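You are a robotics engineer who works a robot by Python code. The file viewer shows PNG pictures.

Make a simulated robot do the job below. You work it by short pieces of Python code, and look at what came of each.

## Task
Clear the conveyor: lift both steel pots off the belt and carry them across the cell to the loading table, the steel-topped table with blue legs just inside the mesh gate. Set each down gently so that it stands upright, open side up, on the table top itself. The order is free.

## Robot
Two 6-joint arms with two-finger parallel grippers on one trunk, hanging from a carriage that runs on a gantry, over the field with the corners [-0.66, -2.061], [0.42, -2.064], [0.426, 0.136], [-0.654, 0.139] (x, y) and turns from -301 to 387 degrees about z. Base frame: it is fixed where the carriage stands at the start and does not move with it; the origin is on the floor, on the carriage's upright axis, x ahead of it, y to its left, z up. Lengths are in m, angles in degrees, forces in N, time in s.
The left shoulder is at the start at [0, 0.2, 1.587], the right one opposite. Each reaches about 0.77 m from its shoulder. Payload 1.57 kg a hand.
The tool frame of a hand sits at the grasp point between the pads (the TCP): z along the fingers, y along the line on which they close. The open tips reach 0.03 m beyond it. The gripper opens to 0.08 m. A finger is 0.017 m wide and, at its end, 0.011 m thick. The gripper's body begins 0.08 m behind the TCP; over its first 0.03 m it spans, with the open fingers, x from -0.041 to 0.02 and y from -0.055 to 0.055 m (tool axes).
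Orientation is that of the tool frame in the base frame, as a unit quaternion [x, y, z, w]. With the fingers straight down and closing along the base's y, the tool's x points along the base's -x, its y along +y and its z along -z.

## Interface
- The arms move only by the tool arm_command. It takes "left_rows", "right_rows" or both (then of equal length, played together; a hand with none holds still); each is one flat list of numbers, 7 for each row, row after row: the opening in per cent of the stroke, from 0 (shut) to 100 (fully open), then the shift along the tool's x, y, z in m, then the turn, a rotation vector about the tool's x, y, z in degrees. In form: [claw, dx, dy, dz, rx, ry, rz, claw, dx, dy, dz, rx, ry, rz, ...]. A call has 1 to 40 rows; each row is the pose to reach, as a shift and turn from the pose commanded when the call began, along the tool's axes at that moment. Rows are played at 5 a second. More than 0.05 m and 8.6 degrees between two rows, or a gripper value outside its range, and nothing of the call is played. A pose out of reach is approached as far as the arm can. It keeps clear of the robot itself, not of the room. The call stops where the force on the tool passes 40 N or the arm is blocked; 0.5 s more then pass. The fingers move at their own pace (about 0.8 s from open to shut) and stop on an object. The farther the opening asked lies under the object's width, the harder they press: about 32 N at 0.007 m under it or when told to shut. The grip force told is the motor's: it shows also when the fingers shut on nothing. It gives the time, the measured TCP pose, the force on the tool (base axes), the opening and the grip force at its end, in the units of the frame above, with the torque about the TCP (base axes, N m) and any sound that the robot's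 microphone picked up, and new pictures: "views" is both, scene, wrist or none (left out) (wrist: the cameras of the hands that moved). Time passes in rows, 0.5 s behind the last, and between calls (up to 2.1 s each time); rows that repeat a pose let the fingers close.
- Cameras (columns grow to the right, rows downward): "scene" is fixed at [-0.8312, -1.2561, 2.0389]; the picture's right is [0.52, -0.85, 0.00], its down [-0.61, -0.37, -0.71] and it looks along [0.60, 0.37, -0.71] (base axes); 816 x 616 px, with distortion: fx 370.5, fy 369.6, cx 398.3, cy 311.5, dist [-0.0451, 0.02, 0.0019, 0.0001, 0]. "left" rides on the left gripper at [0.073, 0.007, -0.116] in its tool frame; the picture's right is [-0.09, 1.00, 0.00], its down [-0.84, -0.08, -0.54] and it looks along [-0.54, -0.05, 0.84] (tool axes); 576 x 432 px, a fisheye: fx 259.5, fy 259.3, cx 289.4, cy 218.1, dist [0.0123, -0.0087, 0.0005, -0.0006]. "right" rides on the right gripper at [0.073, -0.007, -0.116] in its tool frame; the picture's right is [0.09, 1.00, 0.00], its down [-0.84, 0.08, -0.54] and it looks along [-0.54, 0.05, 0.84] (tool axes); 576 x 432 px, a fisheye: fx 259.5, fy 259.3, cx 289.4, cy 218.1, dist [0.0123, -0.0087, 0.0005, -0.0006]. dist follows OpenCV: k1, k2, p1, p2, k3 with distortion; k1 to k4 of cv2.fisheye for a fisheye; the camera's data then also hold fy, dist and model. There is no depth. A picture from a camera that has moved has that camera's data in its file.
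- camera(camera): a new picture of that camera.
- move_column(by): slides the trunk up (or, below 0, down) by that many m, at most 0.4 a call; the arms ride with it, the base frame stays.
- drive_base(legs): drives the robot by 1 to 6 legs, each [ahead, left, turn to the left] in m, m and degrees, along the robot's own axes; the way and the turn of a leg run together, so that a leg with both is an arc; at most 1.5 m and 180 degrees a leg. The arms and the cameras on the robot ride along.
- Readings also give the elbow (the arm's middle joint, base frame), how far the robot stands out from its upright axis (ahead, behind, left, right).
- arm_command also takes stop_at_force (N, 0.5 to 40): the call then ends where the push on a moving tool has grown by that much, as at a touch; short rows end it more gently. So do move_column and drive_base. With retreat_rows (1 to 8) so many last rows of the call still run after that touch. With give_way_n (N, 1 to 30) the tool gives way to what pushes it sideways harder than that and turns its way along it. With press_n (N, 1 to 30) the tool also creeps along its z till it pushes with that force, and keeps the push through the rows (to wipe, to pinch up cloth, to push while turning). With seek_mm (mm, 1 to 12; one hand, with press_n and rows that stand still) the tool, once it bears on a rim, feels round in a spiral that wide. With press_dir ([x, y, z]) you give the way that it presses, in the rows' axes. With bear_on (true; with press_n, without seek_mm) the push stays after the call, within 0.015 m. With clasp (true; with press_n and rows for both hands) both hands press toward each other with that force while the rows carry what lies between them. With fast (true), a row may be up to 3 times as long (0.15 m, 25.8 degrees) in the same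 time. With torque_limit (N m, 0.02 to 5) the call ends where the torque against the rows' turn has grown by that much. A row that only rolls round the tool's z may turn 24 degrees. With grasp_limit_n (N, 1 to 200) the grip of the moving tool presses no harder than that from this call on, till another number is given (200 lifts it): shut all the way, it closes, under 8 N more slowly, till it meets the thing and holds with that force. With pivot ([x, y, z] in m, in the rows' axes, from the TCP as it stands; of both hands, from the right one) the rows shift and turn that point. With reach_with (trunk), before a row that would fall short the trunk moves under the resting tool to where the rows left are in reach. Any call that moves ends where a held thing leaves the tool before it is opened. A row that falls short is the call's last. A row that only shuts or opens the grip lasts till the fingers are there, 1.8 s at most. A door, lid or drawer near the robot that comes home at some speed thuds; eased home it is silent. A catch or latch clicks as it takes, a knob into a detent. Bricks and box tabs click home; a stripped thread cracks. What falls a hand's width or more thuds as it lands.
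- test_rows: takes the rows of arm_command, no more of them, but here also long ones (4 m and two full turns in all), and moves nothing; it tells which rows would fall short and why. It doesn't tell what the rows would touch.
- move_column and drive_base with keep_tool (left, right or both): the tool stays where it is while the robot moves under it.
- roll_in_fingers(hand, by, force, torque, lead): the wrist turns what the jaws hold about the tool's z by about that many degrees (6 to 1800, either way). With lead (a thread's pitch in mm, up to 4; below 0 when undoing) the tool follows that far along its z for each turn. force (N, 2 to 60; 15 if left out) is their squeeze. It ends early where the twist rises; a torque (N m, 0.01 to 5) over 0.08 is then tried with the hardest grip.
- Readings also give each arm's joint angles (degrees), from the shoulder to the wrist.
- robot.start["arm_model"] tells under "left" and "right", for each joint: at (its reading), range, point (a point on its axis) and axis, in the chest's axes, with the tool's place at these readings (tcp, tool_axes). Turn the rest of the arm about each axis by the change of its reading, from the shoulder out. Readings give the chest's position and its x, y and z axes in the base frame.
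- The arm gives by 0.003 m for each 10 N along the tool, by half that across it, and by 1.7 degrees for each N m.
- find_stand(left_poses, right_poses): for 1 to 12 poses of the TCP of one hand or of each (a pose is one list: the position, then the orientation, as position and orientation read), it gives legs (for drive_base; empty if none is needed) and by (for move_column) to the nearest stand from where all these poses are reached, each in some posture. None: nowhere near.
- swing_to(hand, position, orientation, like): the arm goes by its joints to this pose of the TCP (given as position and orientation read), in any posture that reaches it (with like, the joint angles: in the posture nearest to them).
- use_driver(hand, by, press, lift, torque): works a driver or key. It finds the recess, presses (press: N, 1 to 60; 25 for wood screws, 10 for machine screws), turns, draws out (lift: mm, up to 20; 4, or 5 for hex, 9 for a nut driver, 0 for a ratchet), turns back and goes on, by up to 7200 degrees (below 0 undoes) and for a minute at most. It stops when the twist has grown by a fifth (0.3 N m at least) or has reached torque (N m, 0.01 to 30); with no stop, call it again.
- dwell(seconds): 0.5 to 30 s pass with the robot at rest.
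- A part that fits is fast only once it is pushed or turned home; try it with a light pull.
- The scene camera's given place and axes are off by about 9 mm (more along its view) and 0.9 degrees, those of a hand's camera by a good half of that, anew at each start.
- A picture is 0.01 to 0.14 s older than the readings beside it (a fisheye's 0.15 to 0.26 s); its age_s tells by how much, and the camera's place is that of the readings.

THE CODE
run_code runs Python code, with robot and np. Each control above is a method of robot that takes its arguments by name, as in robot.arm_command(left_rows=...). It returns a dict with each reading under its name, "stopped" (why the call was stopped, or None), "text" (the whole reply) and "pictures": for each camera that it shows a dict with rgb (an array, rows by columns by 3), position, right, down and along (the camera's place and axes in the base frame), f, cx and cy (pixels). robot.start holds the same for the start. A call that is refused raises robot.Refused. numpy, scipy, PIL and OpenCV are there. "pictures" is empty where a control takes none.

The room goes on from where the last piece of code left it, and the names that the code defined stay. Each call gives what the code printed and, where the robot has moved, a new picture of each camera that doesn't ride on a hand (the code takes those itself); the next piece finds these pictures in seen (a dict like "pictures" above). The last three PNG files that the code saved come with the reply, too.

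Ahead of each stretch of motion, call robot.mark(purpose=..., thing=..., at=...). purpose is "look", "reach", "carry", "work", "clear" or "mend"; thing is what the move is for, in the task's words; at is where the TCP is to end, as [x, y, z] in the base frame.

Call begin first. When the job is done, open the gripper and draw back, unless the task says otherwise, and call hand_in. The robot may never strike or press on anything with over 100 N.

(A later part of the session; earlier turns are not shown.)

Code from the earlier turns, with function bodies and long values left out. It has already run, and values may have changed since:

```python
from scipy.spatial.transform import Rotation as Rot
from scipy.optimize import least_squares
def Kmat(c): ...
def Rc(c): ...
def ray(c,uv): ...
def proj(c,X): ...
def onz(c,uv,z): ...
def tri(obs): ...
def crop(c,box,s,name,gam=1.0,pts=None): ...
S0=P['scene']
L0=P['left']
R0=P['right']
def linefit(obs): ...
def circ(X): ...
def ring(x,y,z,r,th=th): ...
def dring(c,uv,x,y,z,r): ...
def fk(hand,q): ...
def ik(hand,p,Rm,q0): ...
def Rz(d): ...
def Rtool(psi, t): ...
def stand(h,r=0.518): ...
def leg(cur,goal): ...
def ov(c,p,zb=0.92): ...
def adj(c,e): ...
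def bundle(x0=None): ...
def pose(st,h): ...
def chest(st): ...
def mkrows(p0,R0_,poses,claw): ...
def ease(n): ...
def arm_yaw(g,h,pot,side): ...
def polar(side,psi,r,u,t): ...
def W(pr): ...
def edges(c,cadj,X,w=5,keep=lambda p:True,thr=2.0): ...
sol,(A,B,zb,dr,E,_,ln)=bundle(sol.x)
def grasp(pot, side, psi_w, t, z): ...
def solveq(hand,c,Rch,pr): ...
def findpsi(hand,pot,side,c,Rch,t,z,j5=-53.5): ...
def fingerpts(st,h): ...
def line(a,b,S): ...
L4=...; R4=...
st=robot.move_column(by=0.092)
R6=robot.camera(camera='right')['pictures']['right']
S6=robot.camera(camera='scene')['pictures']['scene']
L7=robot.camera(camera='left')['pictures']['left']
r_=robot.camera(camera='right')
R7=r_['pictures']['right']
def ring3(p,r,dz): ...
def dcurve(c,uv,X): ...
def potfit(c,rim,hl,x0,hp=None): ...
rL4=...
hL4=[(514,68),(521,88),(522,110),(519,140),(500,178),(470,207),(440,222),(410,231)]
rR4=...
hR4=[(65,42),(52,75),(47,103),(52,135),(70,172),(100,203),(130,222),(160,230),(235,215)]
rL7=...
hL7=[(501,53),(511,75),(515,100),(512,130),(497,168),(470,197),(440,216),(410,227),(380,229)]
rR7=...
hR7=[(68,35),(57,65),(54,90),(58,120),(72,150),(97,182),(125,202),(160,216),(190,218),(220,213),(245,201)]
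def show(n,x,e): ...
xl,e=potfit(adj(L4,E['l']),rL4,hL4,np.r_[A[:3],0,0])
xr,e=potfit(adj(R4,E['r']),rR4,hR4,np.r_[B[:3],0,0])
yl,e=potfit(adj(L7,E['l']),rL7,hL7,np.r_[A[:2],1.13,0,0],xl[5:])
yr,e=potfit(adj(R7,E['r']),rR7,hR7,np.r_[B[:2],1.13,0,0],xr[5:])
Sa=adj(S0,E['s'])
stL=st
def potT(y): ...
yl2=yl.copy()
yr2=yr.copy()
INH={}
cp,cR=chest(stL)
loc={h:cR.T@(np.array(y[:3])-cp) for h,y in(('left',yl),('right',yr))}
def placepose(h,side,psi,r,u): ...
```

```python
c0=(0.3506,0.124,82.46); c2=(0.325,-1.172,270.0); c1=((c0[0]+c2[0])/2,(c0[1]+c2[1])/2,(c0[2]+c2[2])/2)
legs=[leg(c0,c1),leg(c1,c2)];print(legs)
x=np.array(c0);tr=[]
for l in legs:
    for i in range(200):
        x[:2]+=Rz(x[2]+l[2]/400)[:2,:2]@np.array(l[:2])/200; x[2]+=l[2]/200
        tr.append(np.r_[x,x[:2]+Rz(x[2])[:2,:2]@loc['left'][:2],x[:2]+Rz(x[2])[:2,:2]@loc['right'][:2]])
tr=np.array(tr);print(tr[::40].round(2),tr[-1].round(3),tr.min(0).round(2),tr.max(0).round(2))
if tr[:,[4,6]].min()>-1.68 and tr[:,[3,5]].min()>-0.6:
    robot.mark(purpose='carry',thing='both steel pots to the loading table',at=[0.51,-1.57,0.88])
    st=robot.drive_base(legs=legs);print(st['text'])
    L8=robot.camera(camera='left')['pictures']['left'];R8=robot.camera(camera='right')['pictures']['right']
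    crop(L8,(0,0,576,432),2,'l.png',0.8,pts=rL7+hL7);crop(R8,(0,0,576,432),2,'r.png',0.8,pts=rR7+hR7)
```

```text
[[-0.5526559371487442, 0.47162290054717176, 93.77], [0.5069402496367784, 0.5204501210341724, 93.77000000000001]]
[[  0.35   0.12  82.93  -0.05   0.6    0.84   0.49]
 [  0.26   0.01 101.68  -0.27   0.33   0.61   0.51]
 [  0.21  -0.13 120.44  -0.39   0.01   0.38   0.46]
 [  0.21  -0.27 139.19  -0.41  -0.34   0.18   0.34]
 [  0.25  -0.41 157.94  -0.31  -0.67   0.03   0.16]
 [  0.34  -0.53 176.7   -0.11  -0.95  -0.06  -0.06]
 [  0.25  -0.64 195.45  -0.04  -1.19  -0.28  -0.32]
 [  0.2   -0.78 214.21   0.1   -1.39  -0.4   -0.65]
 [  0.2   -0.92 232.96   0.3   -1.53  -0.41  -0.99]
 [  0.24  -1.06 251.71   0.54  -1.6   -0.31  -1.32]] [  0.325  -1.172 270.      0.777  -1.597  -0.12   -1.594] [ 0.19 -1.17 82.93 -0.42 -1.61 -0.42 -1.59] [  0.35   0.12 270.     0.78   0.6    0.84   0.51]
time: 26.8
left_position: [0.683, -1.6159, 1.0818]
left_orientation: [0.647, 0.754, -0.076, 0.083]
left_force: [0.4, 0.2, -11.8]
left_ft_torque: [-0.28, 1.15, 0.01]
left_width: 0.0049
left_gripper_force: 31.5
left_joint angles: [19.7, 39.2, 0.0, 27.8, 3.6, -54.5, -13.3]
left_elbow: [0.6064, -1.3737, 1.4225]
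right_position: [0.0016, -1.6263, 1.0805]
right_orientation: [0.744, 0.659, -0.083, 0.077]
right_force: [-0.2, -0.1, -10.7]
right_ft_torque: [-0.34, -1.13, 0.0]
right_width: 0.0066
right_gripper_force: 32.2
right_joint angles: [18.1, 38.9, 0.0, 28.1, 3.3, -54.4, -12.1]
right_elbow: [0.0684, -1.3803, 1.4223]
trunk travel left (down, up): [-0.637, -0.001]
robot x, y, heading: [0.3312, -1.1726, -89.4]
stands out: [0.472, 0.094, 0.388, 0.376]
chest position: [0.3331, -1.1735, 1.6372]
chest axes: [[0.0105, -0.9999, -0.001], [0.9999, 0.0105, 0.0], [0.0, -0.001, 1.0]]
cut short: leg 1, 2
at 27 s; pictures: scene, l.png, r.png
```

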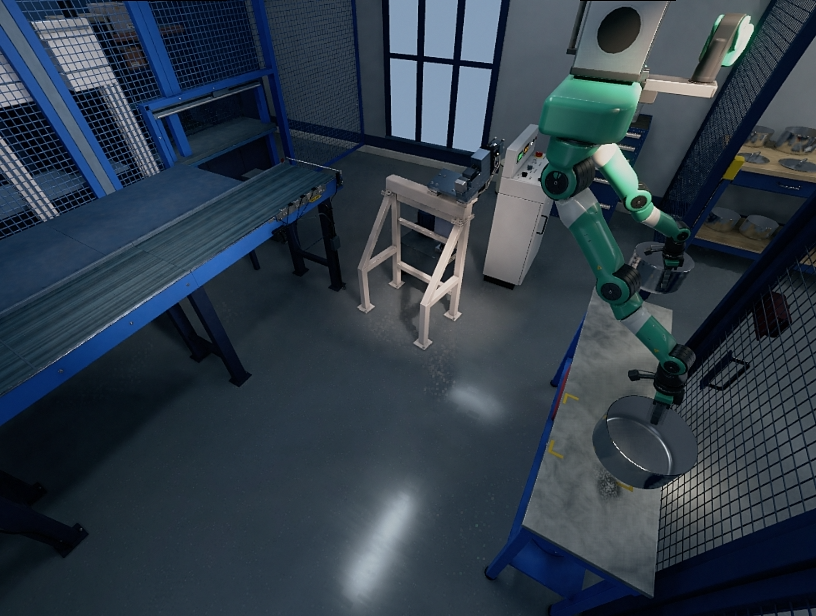

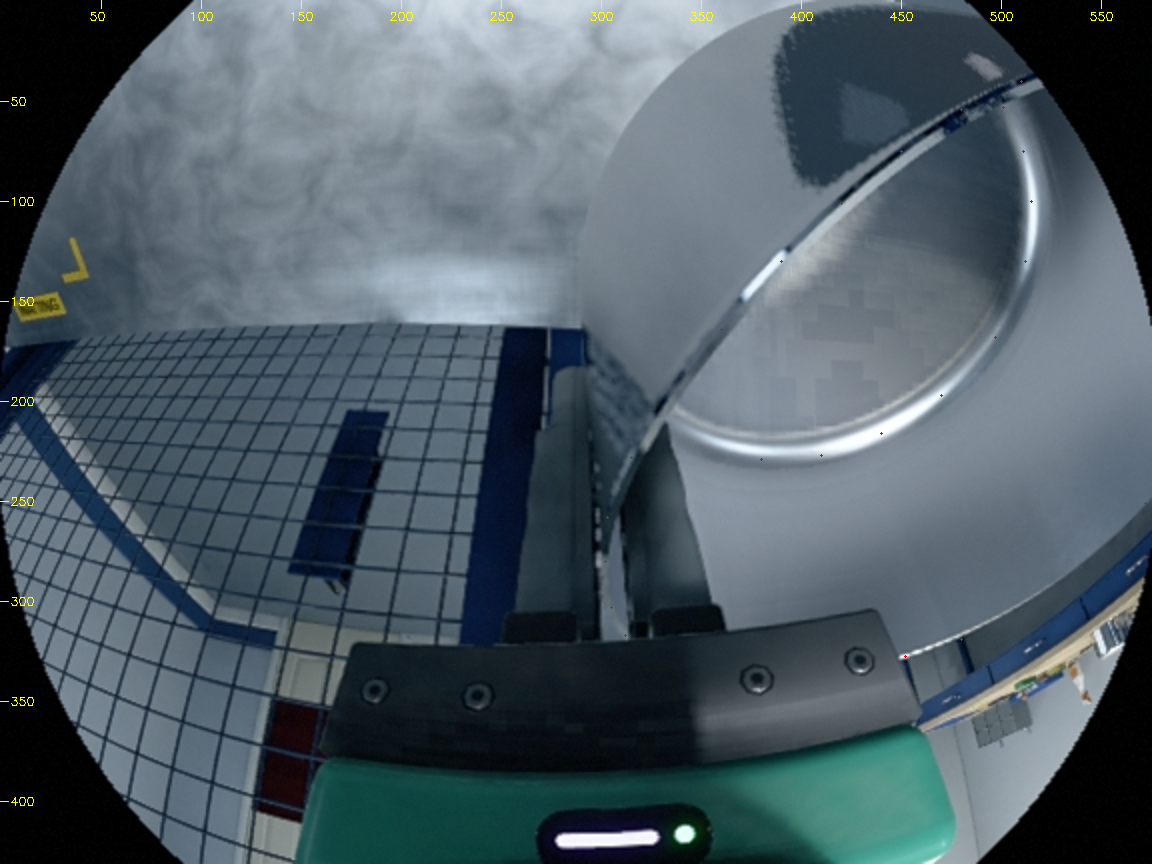

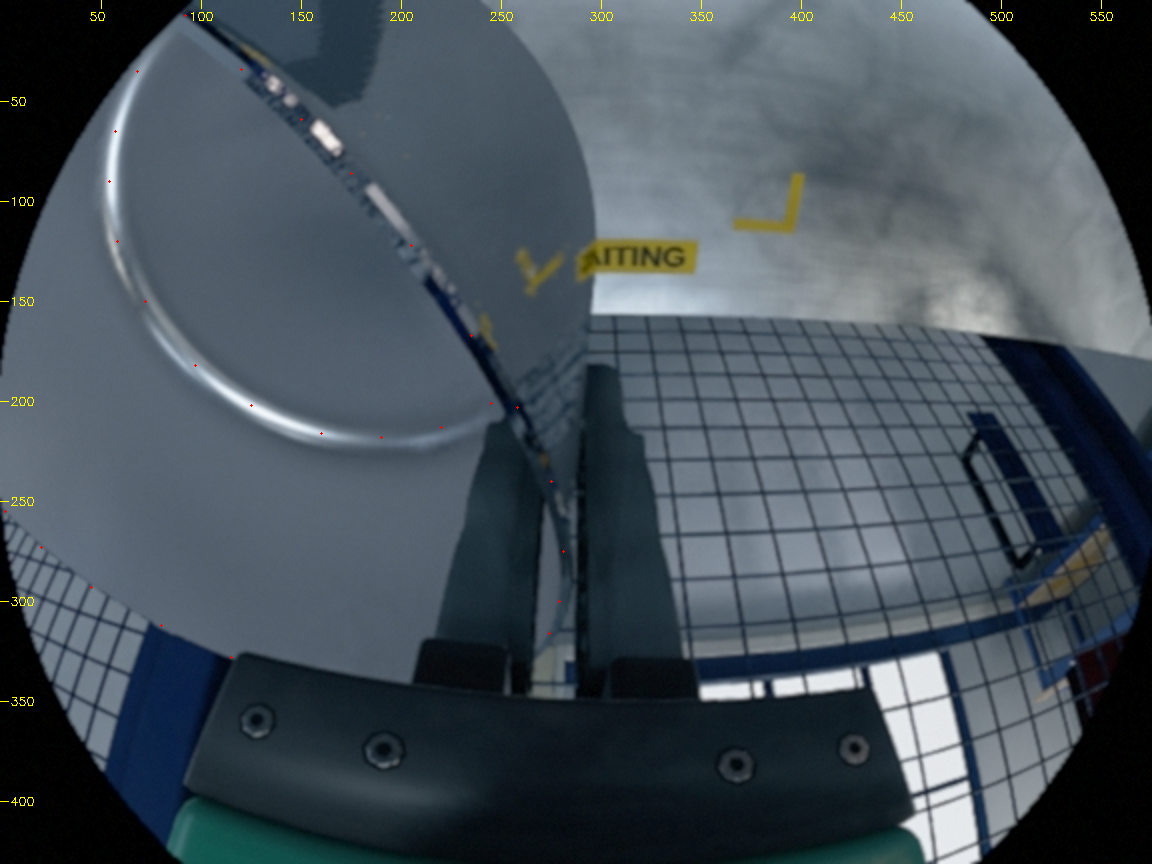

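```python
La=adj(L8,E['l']);Ra=adj(R8,E['r'])
print(tri([(Sa,(641,422)),(Ra,(396.5,116)),(La,(44,138))]));print(tri([(Ra,(396.5,116)),(La,(44,138))]))
print(tri([(Sa,(650.5,445)),(Ra,(348,135)),(La,(32.5,156))]))
print('far edge',onz(Ra,[(300,156.5),(400,159),(550,176)],0.808),onz(La,[(100,166),(200,161),(280,164)],0.808))
cp,cR=chest(st)
def level(R,h):
    ax=R@INH[h][1]; v=np.cross(ax,[0,0,1]); return Rot.from_rotvec(v/np.linalg.norm(v)*np.arcsin(np.linalg.norm(v))).as_matrix()@R
def target(h,side,psi,r,zrim):
    p,R=pose(st,h); pc=cR.T@(p-cp); d=pc[:2]-[0,.1996*side]; psi0=np.degrees(np.arctan2(d[1],d[0]))
    R=level(Rz(psi-psi0)@R,h); p=cp+cR@polar(side,psi,r,0.6,0)[0]; p[2]=zrim-(R@INH[h][0])[2]
    return p,R
# the rim fits read 1 mm (left) and 5 mm (right) above the true rim while the pots stood on the belt
tL=target('left',1,-2,0.40,1.070+0.001);tR=target('right',-1,2,0.40,1.070+0.005)
S=ease(12)
Lp=line(pose(st,'left'),tL,S);Rp=line(pose(st,'right'),tR,S)
for a,b in zip(Lp,Rp): print(a[0],solveq('left',cp,cR,a)[0].round(1),solveq('right',cp,cR,b)[0].round(1))
print('pots',tL[0]+tL[1]@INH['left'][0],tR[0]+tR[1]@INH['right'][0])
lr=mkrows(*pose(st,'left'),Lp,0);rr=mkrows(*pose(st,'right'),Rp,0)
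print(robot.test_rows(left_rows=lr,right_rows=rr)['text'])
```

```text
(array([ 0.1659, -1.6861,  0.8117]), [array([-1.3,  1.1]), array([2.9, 1.9]), array([-0.4,  0.7])])
(array([ 0.1625, -1.6861,  0.807 ]), [array([-0. ,  0.5]), array([-0. , -0.3])])
(array([ 0.0897, -1.7249,  0.8107]), [array([-1.1,  0.7]), array([2., 2.]), array([-0.4,  0. ])])
far edge [[ 0.0101 -1.7636  0.808 ]
 [ 0.1851 -1.7655  0.808 ]
 [ 0.6366 -1.7718  0.808 ]] [[ 0.303  -1.7709  0.808 ]
 [ 0.5303 -1.766   0.808 ]
 [ 0.6732 -1.7688  0.808 ]]
[ 0.6801 -1.6151  1.0807] [ 19.1  38.2   0.   29.7   3.6 -55.3 -13.1] [ 17.9  38.5   0.   28.6   3.3 -54.4 -12.3]
[ 0.6717 -1.6127  1.0775] [ 18.2  36.4   0.   32.3   3.4 -56.2 -13.2] [ 17.   36.6   0.   31.6   3.1 -55.4 -12.3]
[ 0.6588 -1.6091  1.0725] [ 16.8  34.2   0.   35.4   3.3 -57.  -13.2] [ 15.6  34.2   0.   35.    2.8 -56.2 -12.3]
[ 0.6422 -1.6044  1.0662] [ 14.9  31.8   0.   38.2   3.1 -57.4 -13.3] [ 13.7  31.7   0.   38.1   2.5 -56.7 -12.2]
[ 0.6232 -1.599   1.0589] [ 12.6  29.6   0.   40.4   2.9 -57.4 -13.3] [ 11.5  29.3   0.   40.7   2.1 -56.7 -12.1]
[ 0.603  -1.5933  1.0512] [ 10.   27.7   0.   41.9   2.6 -56.8 -13.2] [  8.9  27.2   0.   42.5   1.6 -56.1 -11.8]
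[ 0.5827 -1.5876  1.0434] [  7.3  26.2   0.   42.4   2.3 -55.9 -12.9] [  6.3  25.4   0.   43.4   1.1 -55.2 -11.3]
[ 0.5637 -1.5822  1.0362] [  4.6  25.1   0.   42.3   2.  -54.7 -12.6] [  3.7  24.2   0.   43.6   0.6 -54.  -10.8]
[ 0.5472 -1.5775  1.0298] [  2.2  24.5   0.   41.5   1.7 -53.4 -12.1] [  1.3  23.4   0.   43.2   0.1 -52.7 -10.1]
[ 0.5342 -1.5739  1.0249] [  0.3  24.3   0.   40.5   1.5 -52.2 -11.8] [ -0.6  23.    0.   42.6  -0.3 -51.6  -9.6]
[ 0.5259 -1.5715  1.0217] [ -1.   24.3   0.   39.7   1.3 -51.3 -11.5] [ -1.9  22.8   0.   42.   -0.6 -50.8  -9.2]
[ 0.5229 -1.5707  1.0206] [ -1.5  24.3   0.   39.4   1.3 -51.  -11.4] [ -2.3  22.7   0.   41.7  -0.7 -50.5  -9. ]
pots [ 0.628  -1.5851  1.071 ] [ 0.0431 -1.5855  1.075 ]
left hand would fall short: row 3, 4, 5, 6 (row 3: joint 5 at its end (1 is at the shoulder); short by 0.008 m and 1.0 degrees; another posture of the arm reaches the last pose; with reach_with the robot looks for a place from which the rows are in reach)
right hand would fall short: row 3, 4, 5, 6 (row 3: joint 5 at its end (1 is at the shoulder); short by 0.008 m and 1.0 degrees; another posture of the arm reaches the last pose; with reach_with the robot looks for a place from which the rows are in reach)
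at 27 s; pictures: scene
```

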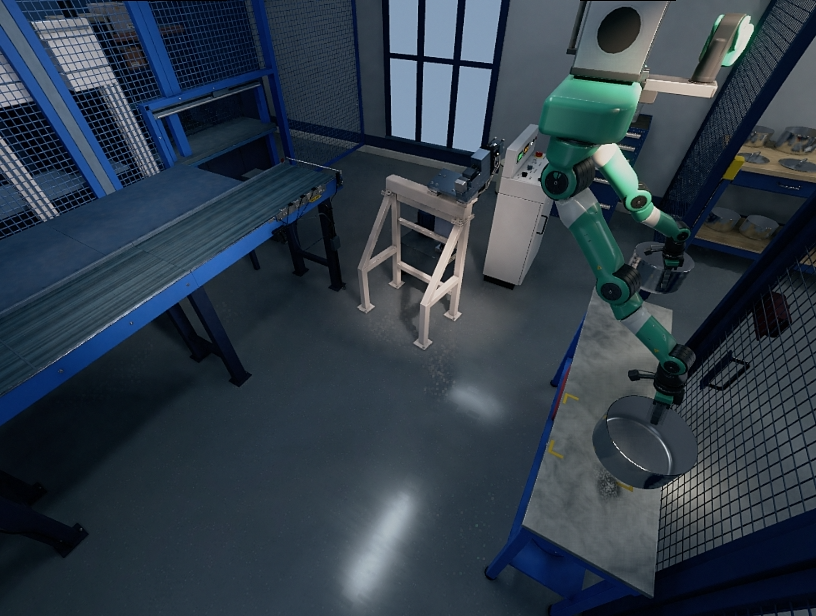

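```python
def jpath(h,a,b,S):
    qa=solveq(h,cp,cR,a)[0];qb=solveq(h,cp,cR,b)[0]
    return [W(fk(h,qa+(qb-qa)*s)) for s in S]
Lp=jpath('left',pose(st,'left'),tL,S);Rp=jpath('right',pose(st,'right'),tR,S)
print([round(np.degrees(np.arccos((R@INH['left'][1])[2])),1) for p,R in Lp],Lp[-1][0],Rp[-1][0])
lr=mkrows(*pose(st,'left'),Lp,0);rr=mkrows(*pose(st,'right'),Rp,0)
t=robot.test_rows(left_rows=lr,right_rows=rr)['text'];print(t)
if t.startswith('every row'):
    robot.mark(purpose='carry',thing='both steel pots onto the loading table',at=[0.523,-1.571,0.88])
    st=robot.arm_command(left_rows=lr,right_rows=rr);print(st['text'])
    if st['stopped'] is None:
        zmin=min(pose(st,h)[0][2] for h in('left','right'))
        st=robot.move_column(by=float(0.880+0.015-zmin));print(st['text'])
    L9=robot.camera(camera='left')['pictures']['left'];R9=robot.camera(camera='right')['pictures']['right']
    crop(L9,(0,0,576,432),2,'l.png',0.8,pts=rL7+hL7);crop(R9,(0,0,576,432),2,'r.png',0.8,pts=rR7+hR7)
    for h in('left','right'):
        p,R=pose(st,h);print(h,p+R@INH[h][0],np.degrees(R@INH[h][1])[:2])
```

```text
[np.float64(1.8), np.float64(1.7), np.float64(1.5), np.float64(1.3), np.float64(1.1), np.float64(0.9), np.float64(0.7), np.float64(0.5), np.float64(0.3), np.float64(0.2), np.float64(0.2), np.float64(0.2)] [ 0.5229 -1.5707  1.0206] [ 0.1517 -1.5746  1.0206]
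every row is in reach
time: 30.8
left_position: [0.524, -1.5697, 1.0213]
left_orientation: [0.769, 0.629, -0.077, 0.078]
left_force: [-0.6, 0.7, -11.5]
left_ft_torque: [0.12, 1.21, 0.01]
left_width: 0.0049
left_gripper_force: 31.9
left_joint angles: [-1.3, 24.5, 0.0, 38.5, 1.2, -50.5, -11.3]
left_elbow: [0.529, -1.3264, 1.3779]
right_position: [0.1521, -1.5749, 1.0216]
right_orientation: [0.624, 0.772, -0.093, 0.078]
right_force: [0.3, 0.8, -10.9]
right_ft_torque: [0.05, -1.19, 0.01]
right_width: 0.0072
right_gripper_force: 32.0
right_joint angles: [-2.6, 23.4, 0.0, 40.4, -0.8, -49.8, -8.4]
right_elbow: [0.1425, -1.3279, 1.3746]
left joints allow a turn about the tool's z of: [160.0, -180.0]
right joints allow a turn about the tool's z of: [180.0, -160.0]
trunk travel left (down, up): [-0.637, -0.001]
robot x, y, heading: [0.3312, -1.1726, -89.4]
stands out: [0.423, 0.094, 0.264, 0.265]
chest position: [0.3316, -1.1738, 1.6382]
chest axes: [[0.0105, -0.9999, -0.0011], [0.9999, 0.0105, 0.0], [0.0, -0.0011, 1.0]]
time: 33.0
left_position: [0.5229, -1.5703, 0.8936]
left_orientation: [0.769, 0.629, -0.077, 0.078]
left_force: [-0.2, 0.5, -10.6]
left_ft_torque: [0.1, 1.16, 0.01]
left_width: 0.0049
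left_gripper_force: 32.0
left_joint angles: [-1.3, 24.8, 0.0, 37.9, 1.2, -50.2, -11.3]
left_elbow: [0.5306, -1.3296, 1.2508]
right_position: [0.1514, -1.575, 0.8958]
right_orientation: [0.624, 0.772, -0.093, 0.078]
right_force: [-0.3, 0.5, -10.6]
right_ft_torque: [0.05, -1.18, -0.04]
right_width: 0.0072
right_gripper_force: 31.9
right_joint angles: [-2.6, 23.1, 0.0, 40.9, -0.8, -50.1, -8.5]
right_elbow: [0.1403, -1.3247, 1.2435]
trunk travel left (down, up): [-0.511, 0.125]
robot x, y, heading: [0.3312, -1.1726, -89.4]
stands out: [0.424, 0.094, 0.264, 0.265]
chest position: [0.3327, -1.1733, 1.5132]
chest axes: [[0.0105, -0.9999, -0.0011], [0.9999, 0.0105, 0.0], [0.0, -0.0011, 1.0]]
left [ 0.628  -1.5846  0.944 ] [ 0.0108 -0.0591]
right [ 0.0427 -1.5855  0.9499] [-0.1547  0.0209]
at 33 s; pictures: scene, l.png, r.png
```

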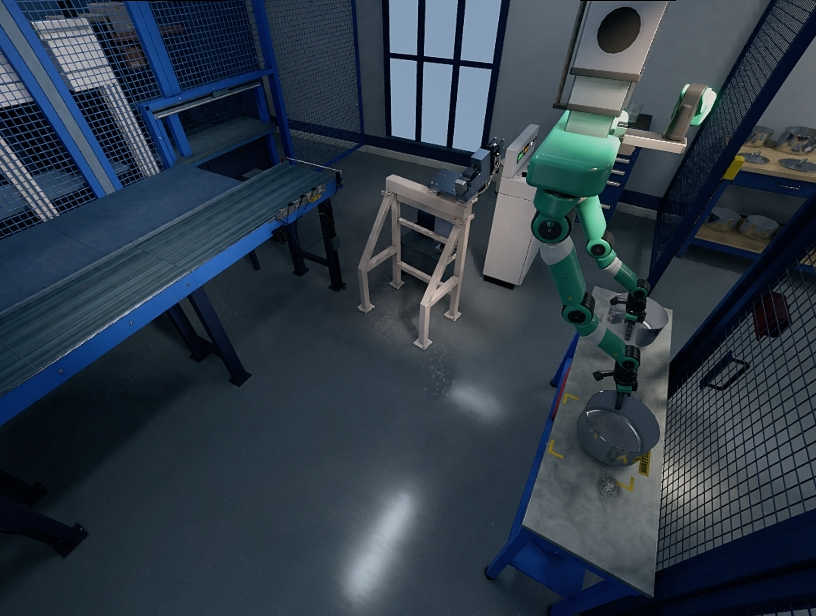

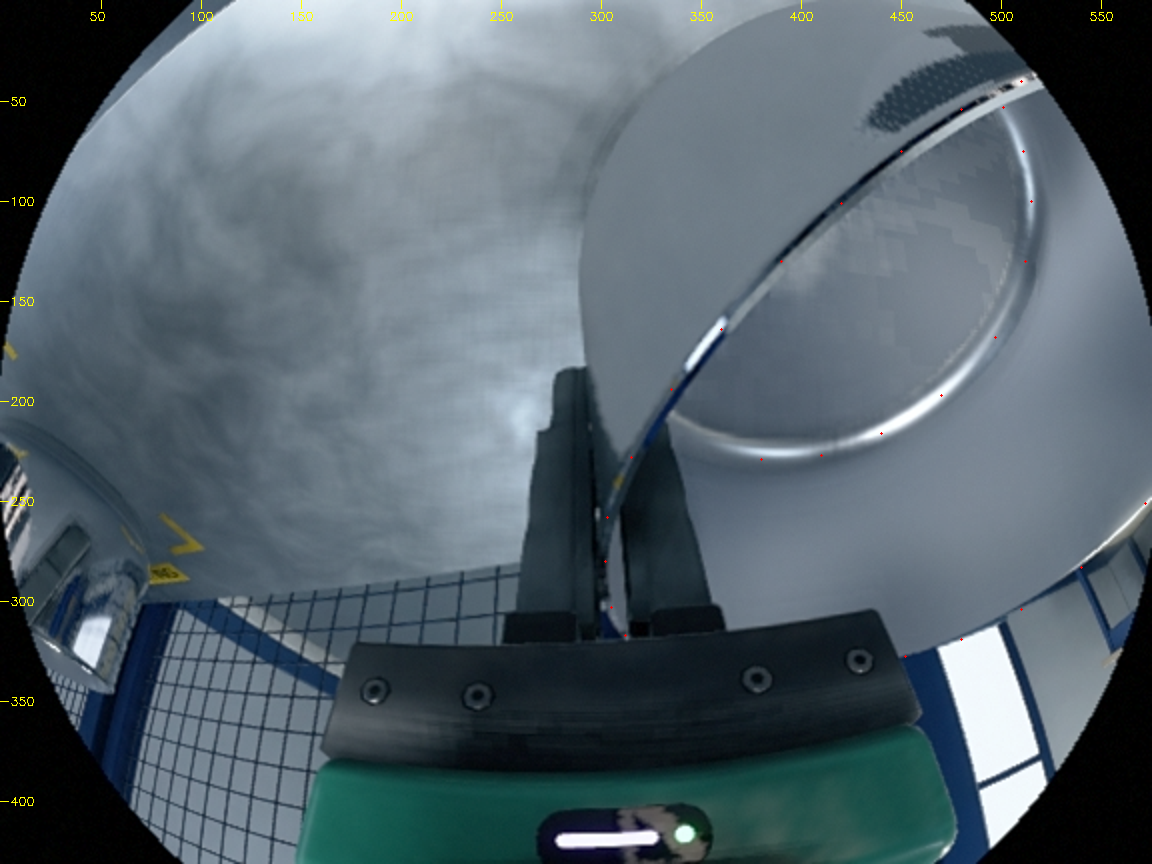

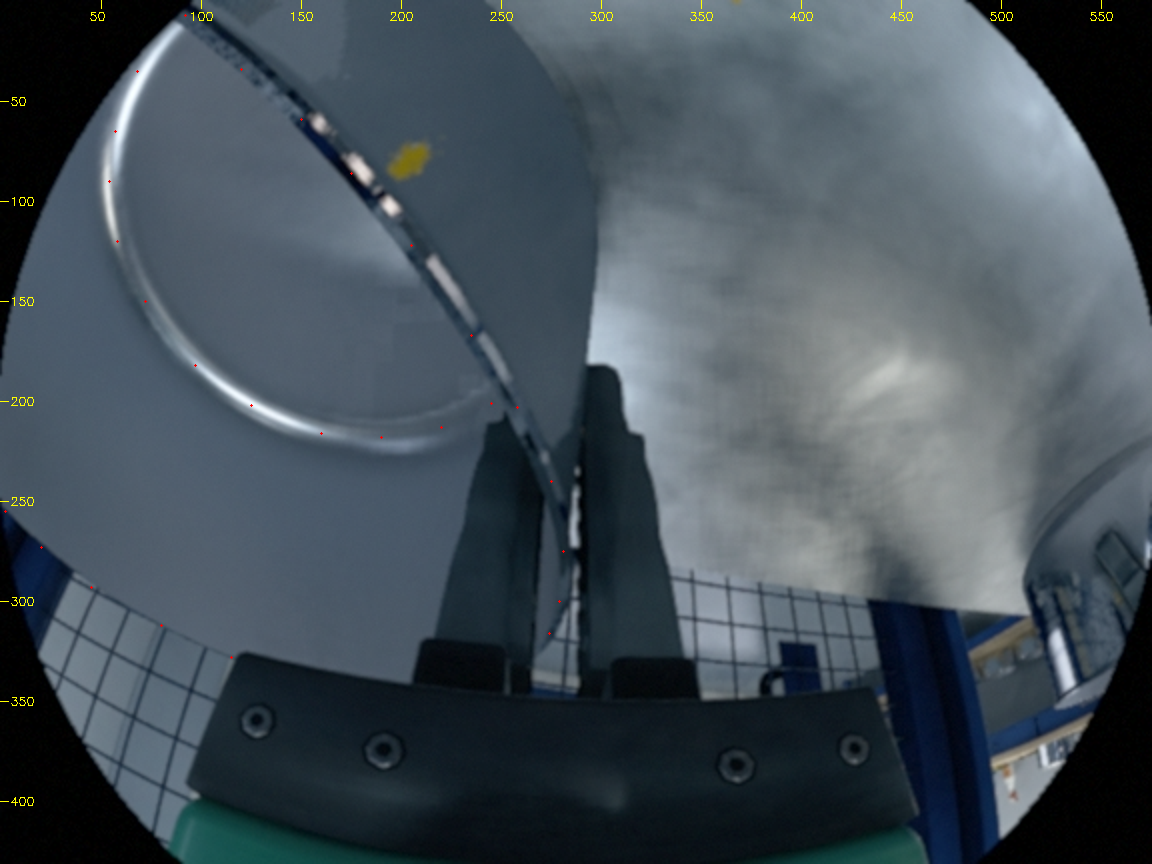

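```python
robot.mark(purpose='carry',thing='both steel pots onto the loading table',at=[0.523,-1.570,0.878])
st=robot.move_column(by=-0.018,stop_at_force=9);print(st['text'])
```

```text
time: 34.5
left_position: [0.5232, -1.569, 0.8866]
left_orientation: [0.769, 0.63, -0.077, 0.081]
left_force: [0.9, -0.7, -12.2]
left_ft_torque: [0.14, 1.2, 0.06]
left_width: 0.0049
left_gripper_force: 32.1
left_joint angles: [-1.5, 23.7, 0.0, 40.5, 0.9, -51.3, -11.0]
left_elbow: [0.5248, -1.3243, 1.2395]
right_position: [0.1522, -1.5723, 0.8861]
right_orientation: [0.624, 0.772, -0.096, 0.072]
right_force: [0.2, 0.8, -12.0]
right_ft_torque: [0.06, -1.23, -0.03]
right_width: 0.0072
right_gripper_force: 31.8
right_joint angles: [-3.0, 22.7, 0.0, 41.9, -1.7, -50.8, -7.6]
right_elbow: [0.1422, -1.3221, 1.2336]
trunk travel left (down, up): [-0.502, 0.134]
robot x, y, heading: [0.3312, -1.1726, -89.4]
stands out: [0.422, 0.094, 0.264, 0.266]
chest position: [0.3319, -1.1725, 1.5045]
chest axes: [[0.0105, -0.9999, -0.0012], [0.9999, 0.0105, -0.0001], [0.0001, -0.0012, 1.0]]
stopped: the force on the tool changed by as much as was asked; the commanded pose is now the measured one
at 35 s; pictures: scene
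```

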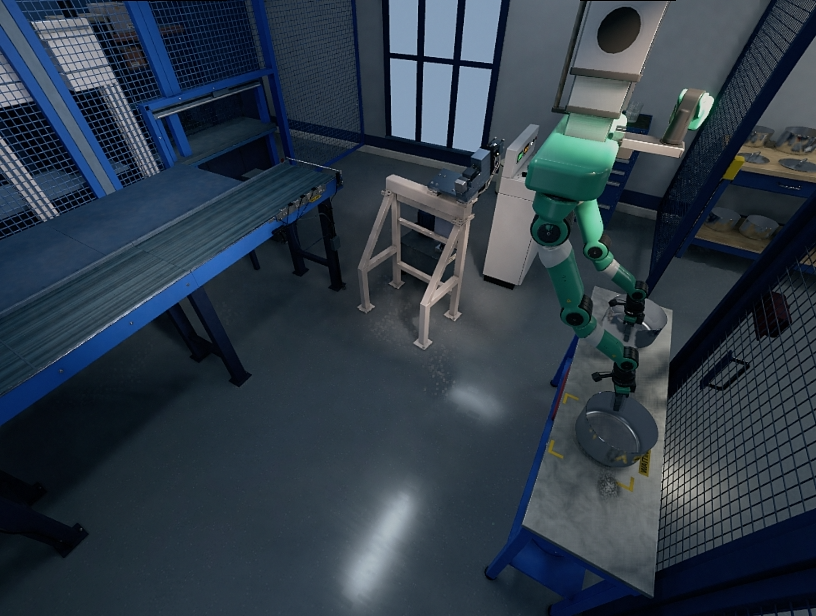

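```python
def down(h,dz,n=4,hold=3,lev=True):
    p,R=pose(st,h); R2=level(R,h) if lev else R
    P_=line((p,R),(p+[0,0,-dz],R2),list(np.arange(1,n+1)/n)+[1]*hold); return mkrows(p,R,P_,0)
for h in('left','right'):
    p,R=pose(st,h);print(h,p+R@INH[h][0],np.degrees(R@INH[h][1])[:2])
robot.mark(purpose='carry',thing='both steel pots onto the loading table',at=[0.523,-1.569,0.880])
st=robot.arm_command(left_rows=down('left',0.006),right_rows=down('right',0.006),views='wrist');print(st['text'])
```

```text
left [ 0.6282 -1.5829  0.9374] [-0.1966  0.1963]
right [ 0.0442 -1.5828  0.9416] [ 0.5906 -0.1431]
time: 36.0
left_position: [0.5227, -1.5726, 0.8864]
left_orientation: [0.768, 0.63, -0.072, 0.083]
left_force: [2.0, 6.1, 9.0]
left_mean force: [1.13, 5.86, 8.09]
left_ft_torque: [0.18, 0.92, 0.06]
left_width: 0.0049
left_gripper_force: 31.5
left_joint angles: [-1.9, 25.0, 0.0, 37.9, 0.1, -50.2, -10.1]
left_elbow: [0.5269, -1.3303, 1.2436]
right_position: [0.1537, -1.5739, 0.8844]
right_orientation: [0.625, 0.771, -0.095, 0.072]
right_force: [-1.2, 5.9, 8.5]
right_mean force: [-1.79, 4.66, 7.26]
right_ft_torque: [0.31, -0.87, -0.13]
right_width: 0.0072
right_gripper_force: 31.6
right_joint angles: [-3.1, 23.5, 0.0, 40.1, -1.8, -50.0, -7.2]
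right_elbow: [0.1443, -1.3265, 1.2397]
left joints allow a turn about the tool's z of: [160.0, -180.0]
right joints allow a turn about the tool's z of: [180.0, -160.0]
trunk travel left (down, up): [-0.502, 0.134]
robot x, y, heading: [0.3312, -1.1725, -89.4]
stands out: [0.425, 0.094, 0.265, 0.266]
chest position: [0.332, -1.1726, 1.5049]
chest axes: [[0.0105, -0.9999, -0.001], [0.9999, 0.0105, 0.0], [0.0, -0.001, 1.0]]
at 36 s; pictures: scene
```

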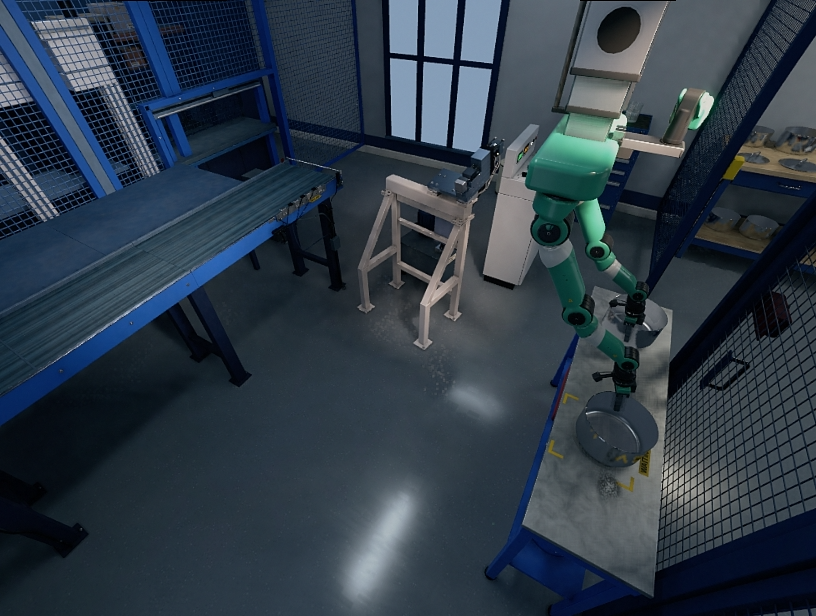

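```python
robot.mark(purpose='clear',thing='both steel pots',at=[0.523,-1.572,1.01])
rows=sum([[c,0,0,0,0,0,0] for c in (10,16,28,50,75,100)],[])
st=robot.arm_command(left_rows=rows,right_rows=rows,views='wrist');print(st['text'])
La_=st['pictures']['left'];Ra_=st['pictures']['right']
crop(La_,(0,0,576,432),2,'l.png',0.8);crop(Ra_,(0,0,576,432),2,'r.png',0.8)
```

```text
time: 40.0
left_position: [0.5228, -1.5717, 0.8889]
left_orientation: [0.768, 0.631, -0.076, 0.078]
left_force: [0.3, 0.2, 0.1]
left_mean force: [-0.09, 0.14, -0.88]
left_ft_torque: [0.0, -0.01, 0.0]
left_width: 0.0804
left_gripper_force: 0.0
left_joint angles: [-1.6, 24.1, 0.0, 40.0, 1.1, -51.7, -10.8]
left_elbow: [0.5297, -1.3246, 1.2414]
right_position: [0.1549, -1.5745, 0.8876]
right_orientation: [0.626, 0.771, -0.091, 0.078]
right_force: [0.3, 0.2, -0.4]
right_mean force: [0.18, -0.06, -1.0]
right_ft_torque: [0.01, -0.01, -0.03]
right_width: 0.0796
right_gripper_force: 0.1
right_joint angles: [-2.9, 22.4, 0.0, 42.5, -0.7, -51.1, -8.0]
right_elbow: [0.1442, -1.3206, 1.2363]
left joints allow a turn about the tool's z of: [160.0, -180.0]
right joints allow a turn about the tool's z of: [180.0, -160.0]
trunk travel left (down, up): [-0.503, 0.133]
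robot x, y, heading: [0.3312, -1.1726, -89.4]
stands out: [0.425, 0.094, 0.264, 0.266]
chest position: [0.3312, -1.1737, 1.5042]
chest axes: [[0.0105, -0.9999, 0.0001], [0.9999, 0.0105, 0.0], [0.0, 0.0001, 1.0]]
at 40 s; pictures: scene, l.png, r.png
```

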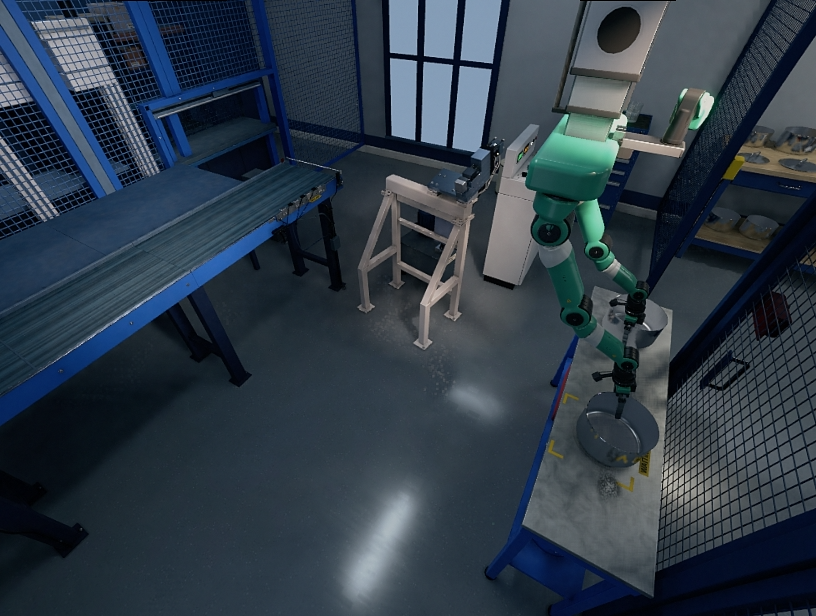

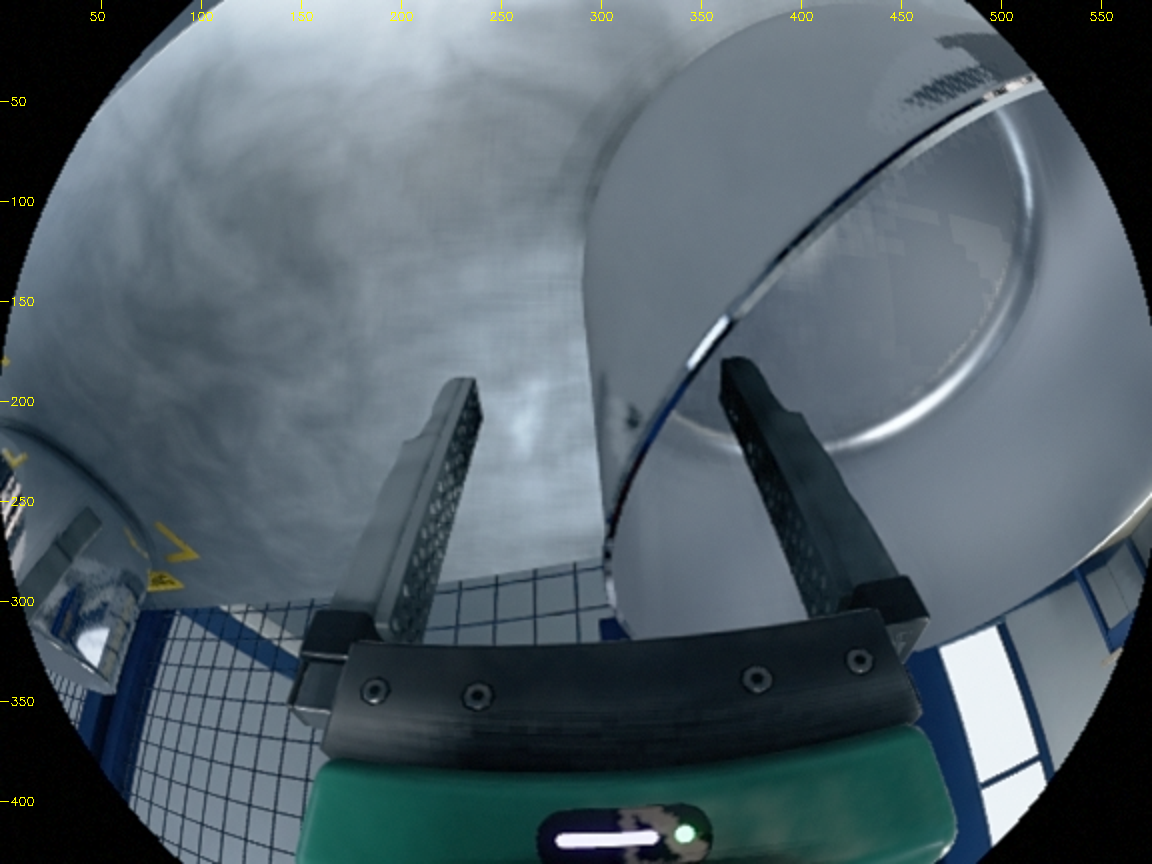

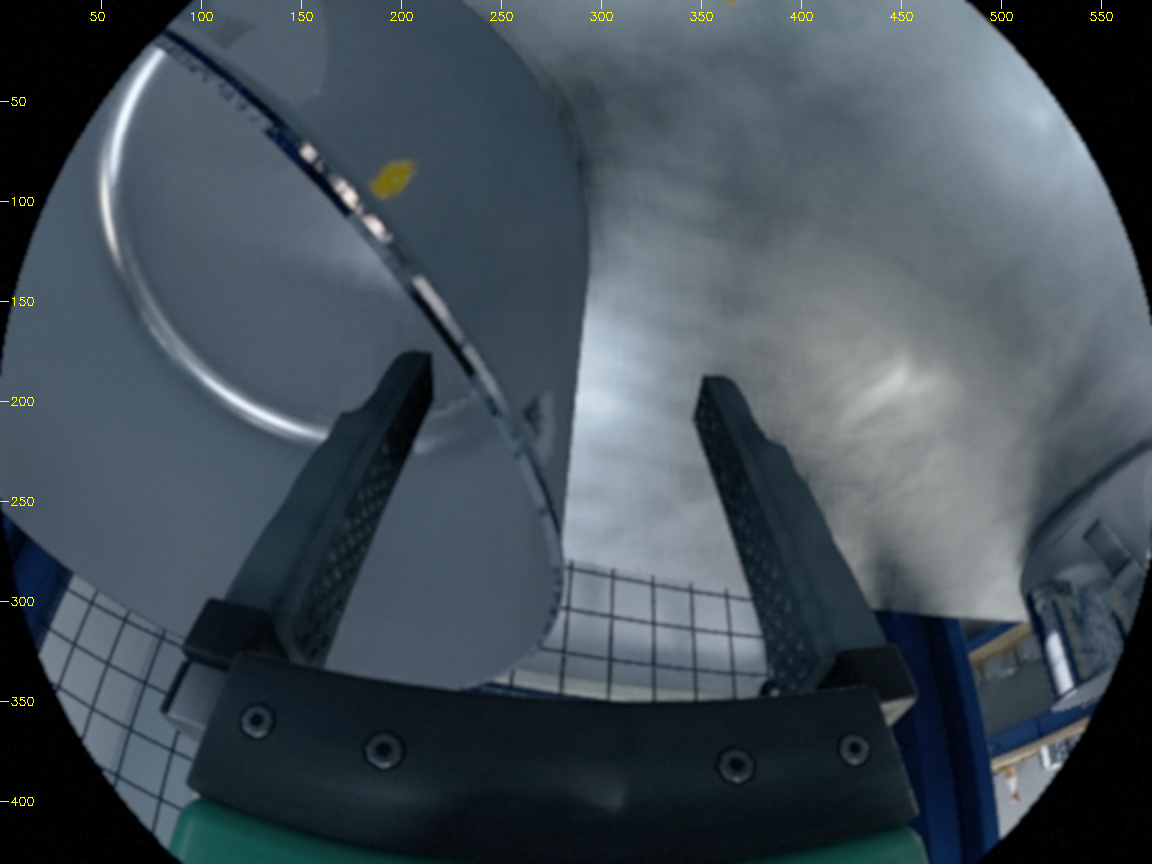

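```python
robot.mark(purpose='clear',thing='both steel pots',at=[0.521,-1.372,1.018])
st=robot.move_column(by=0.13);print(st['left_position'],st['right_position'],st['stopped'],st['left_force'],st['right_force'])
if st['stopped'] is None and min(st['left_position'][2],st['right_position'][2])>1.0:
    st=robot.drive_base(legs=[[-0.2,0,0]]);print(st['text'])
Lf=robot.camera(camera='left')['pictures']['left'];Rf=robot.camera(camera='right')['pictures']['right'];Sf=robot.camera(camera='scene')['pictures']['scene']
PA=[0.628,-1.586,0.937,0.1114];PB=[0.045,-1.585,0.937,0.1114]
crop(Lf,(0,0,576,432),2,'l.png',0.8,pts=np.r_[ov(adj(Lf,E['l']),PA,0.816),ov(adj(Lf,E['l']),PB,0.816)]);crop(Rf,(0,0,576,432),2,'r.png',0.8,pts=np.r_[ov(adj(Rf,E['r']),PA,0.816),ov(adj(Rf,E['r']),PB,0.816)])
crop(Sf,(490,260,730,610),3,'s.png',0.7)
```

```text
[0.5208, -1.5716, 1.0175] [0.1535, -1.5748, 1.0172] None [0.5, 0.2, -0.2] [-0.8, 0.6, 0.3]
time: 44.0
left_position: [0.5202, -1.3704, 1.0185]
left_orientation: [0.767, 0.632, -0.076, 0.078]
left_force: [-0.1, 0.0, 0.7]
left_ft_torque: [-0.02, 0.02, -0.01]
left_width: 0.0804
left_gripper_force: 0.0
left_joint angles: [-1.7, 23.9, 0.0, 40.8, 1.0, -52.2, -10.7]
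left_elbow: [0.5272, -1.1233, 1.3685]
right_position: [0.1527, -1.3742, 1.0176]
right_orientation: [0.626, 0.771, -0.092, 0.079]
right_force: [-0.2, 0.7, -0.2]
right_ft_torque: [-0.01, 0.02, 0.0]
right_width: 0.0796
right_gripper_force: 0.1
right_joint angles: [-2.9, 22.1, 0.0, 43.3, -0.7, -51.5, -7.9]
right_elbow: [0.1413, -1.1194, 1.3627]
trunk travel left (down, up): [-0.632, 0.004]
robot x, y, heading: [0.3333, -0.9738, -89.4]
stands out: [0.425, 0.094, 0.265, 0.266]
chest position: [0.3303, -0.9713, 1.6322]
chest axes: [[0.0112, -0.9999, 0.0001], [0.9999, 0.0112, 0.0], [0.0, 0.0001, 1.0]]
at 44 s; pictures: scene, l.png, r.png, s.png
```

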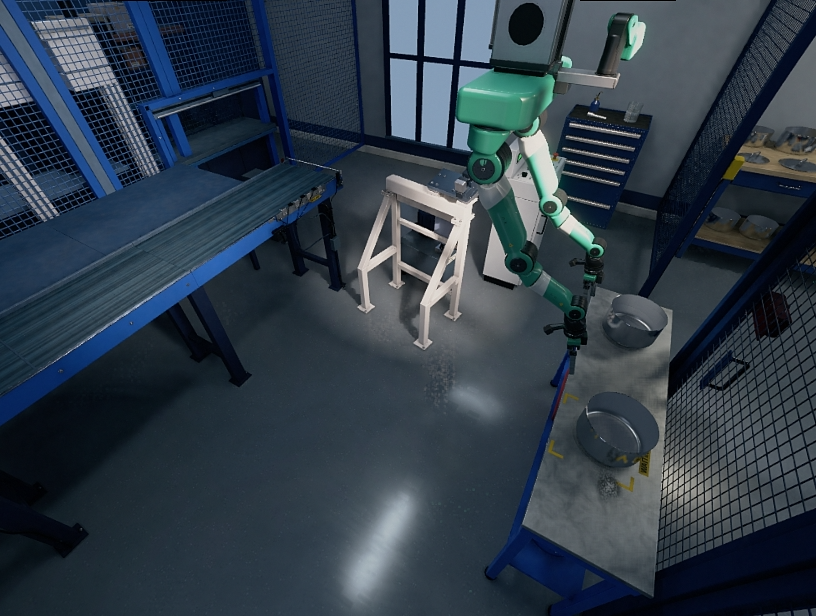

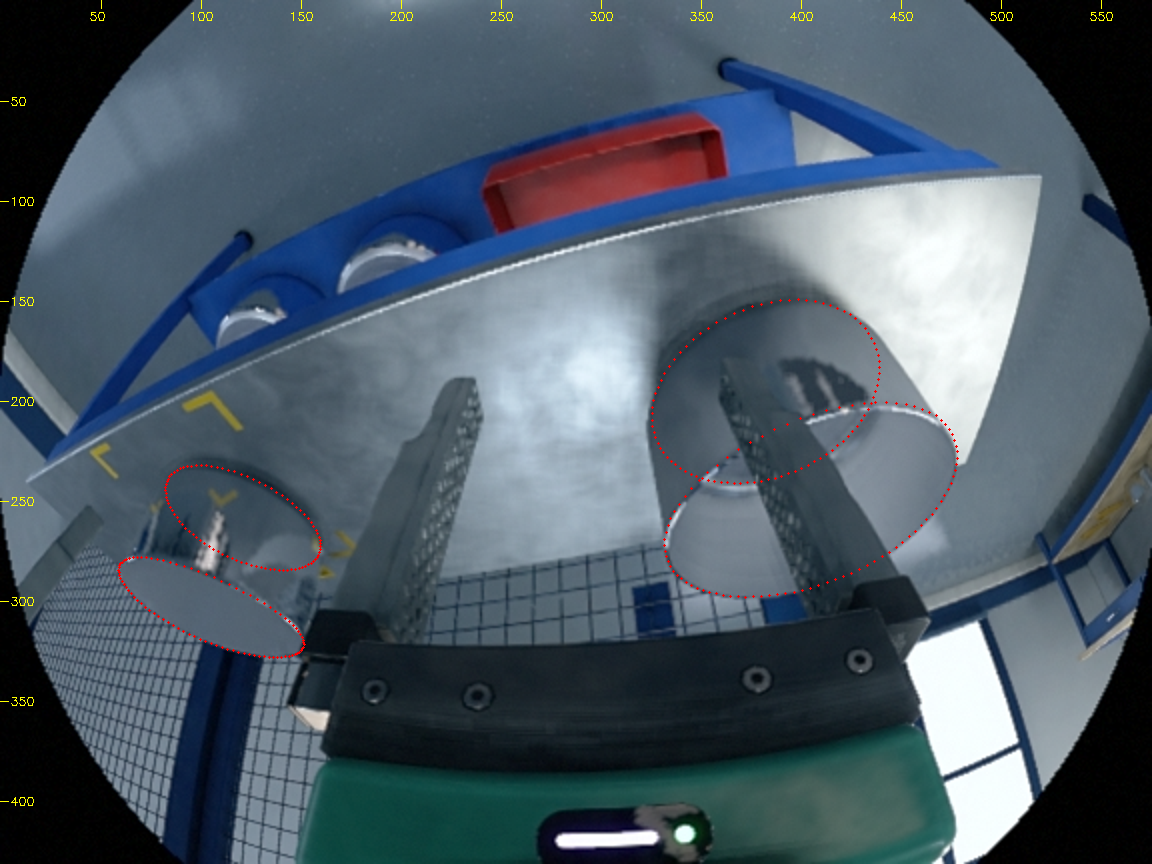

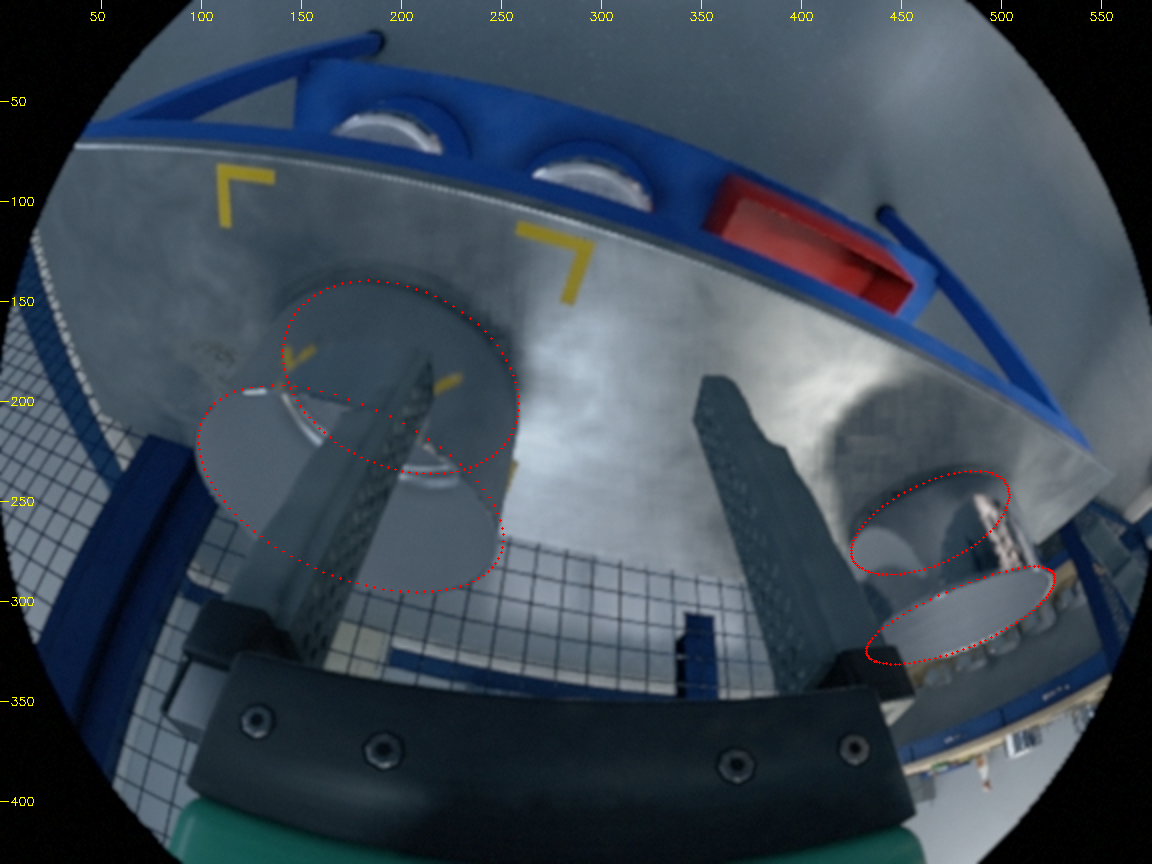

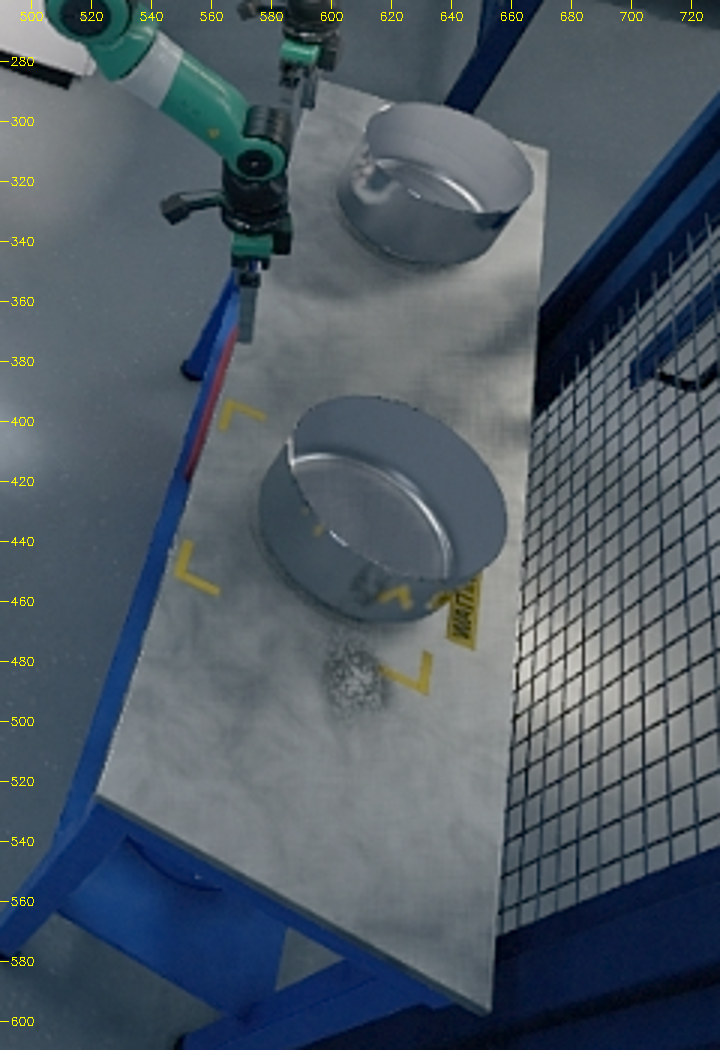

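Request:
hand_in()

```text
Handed in.
```

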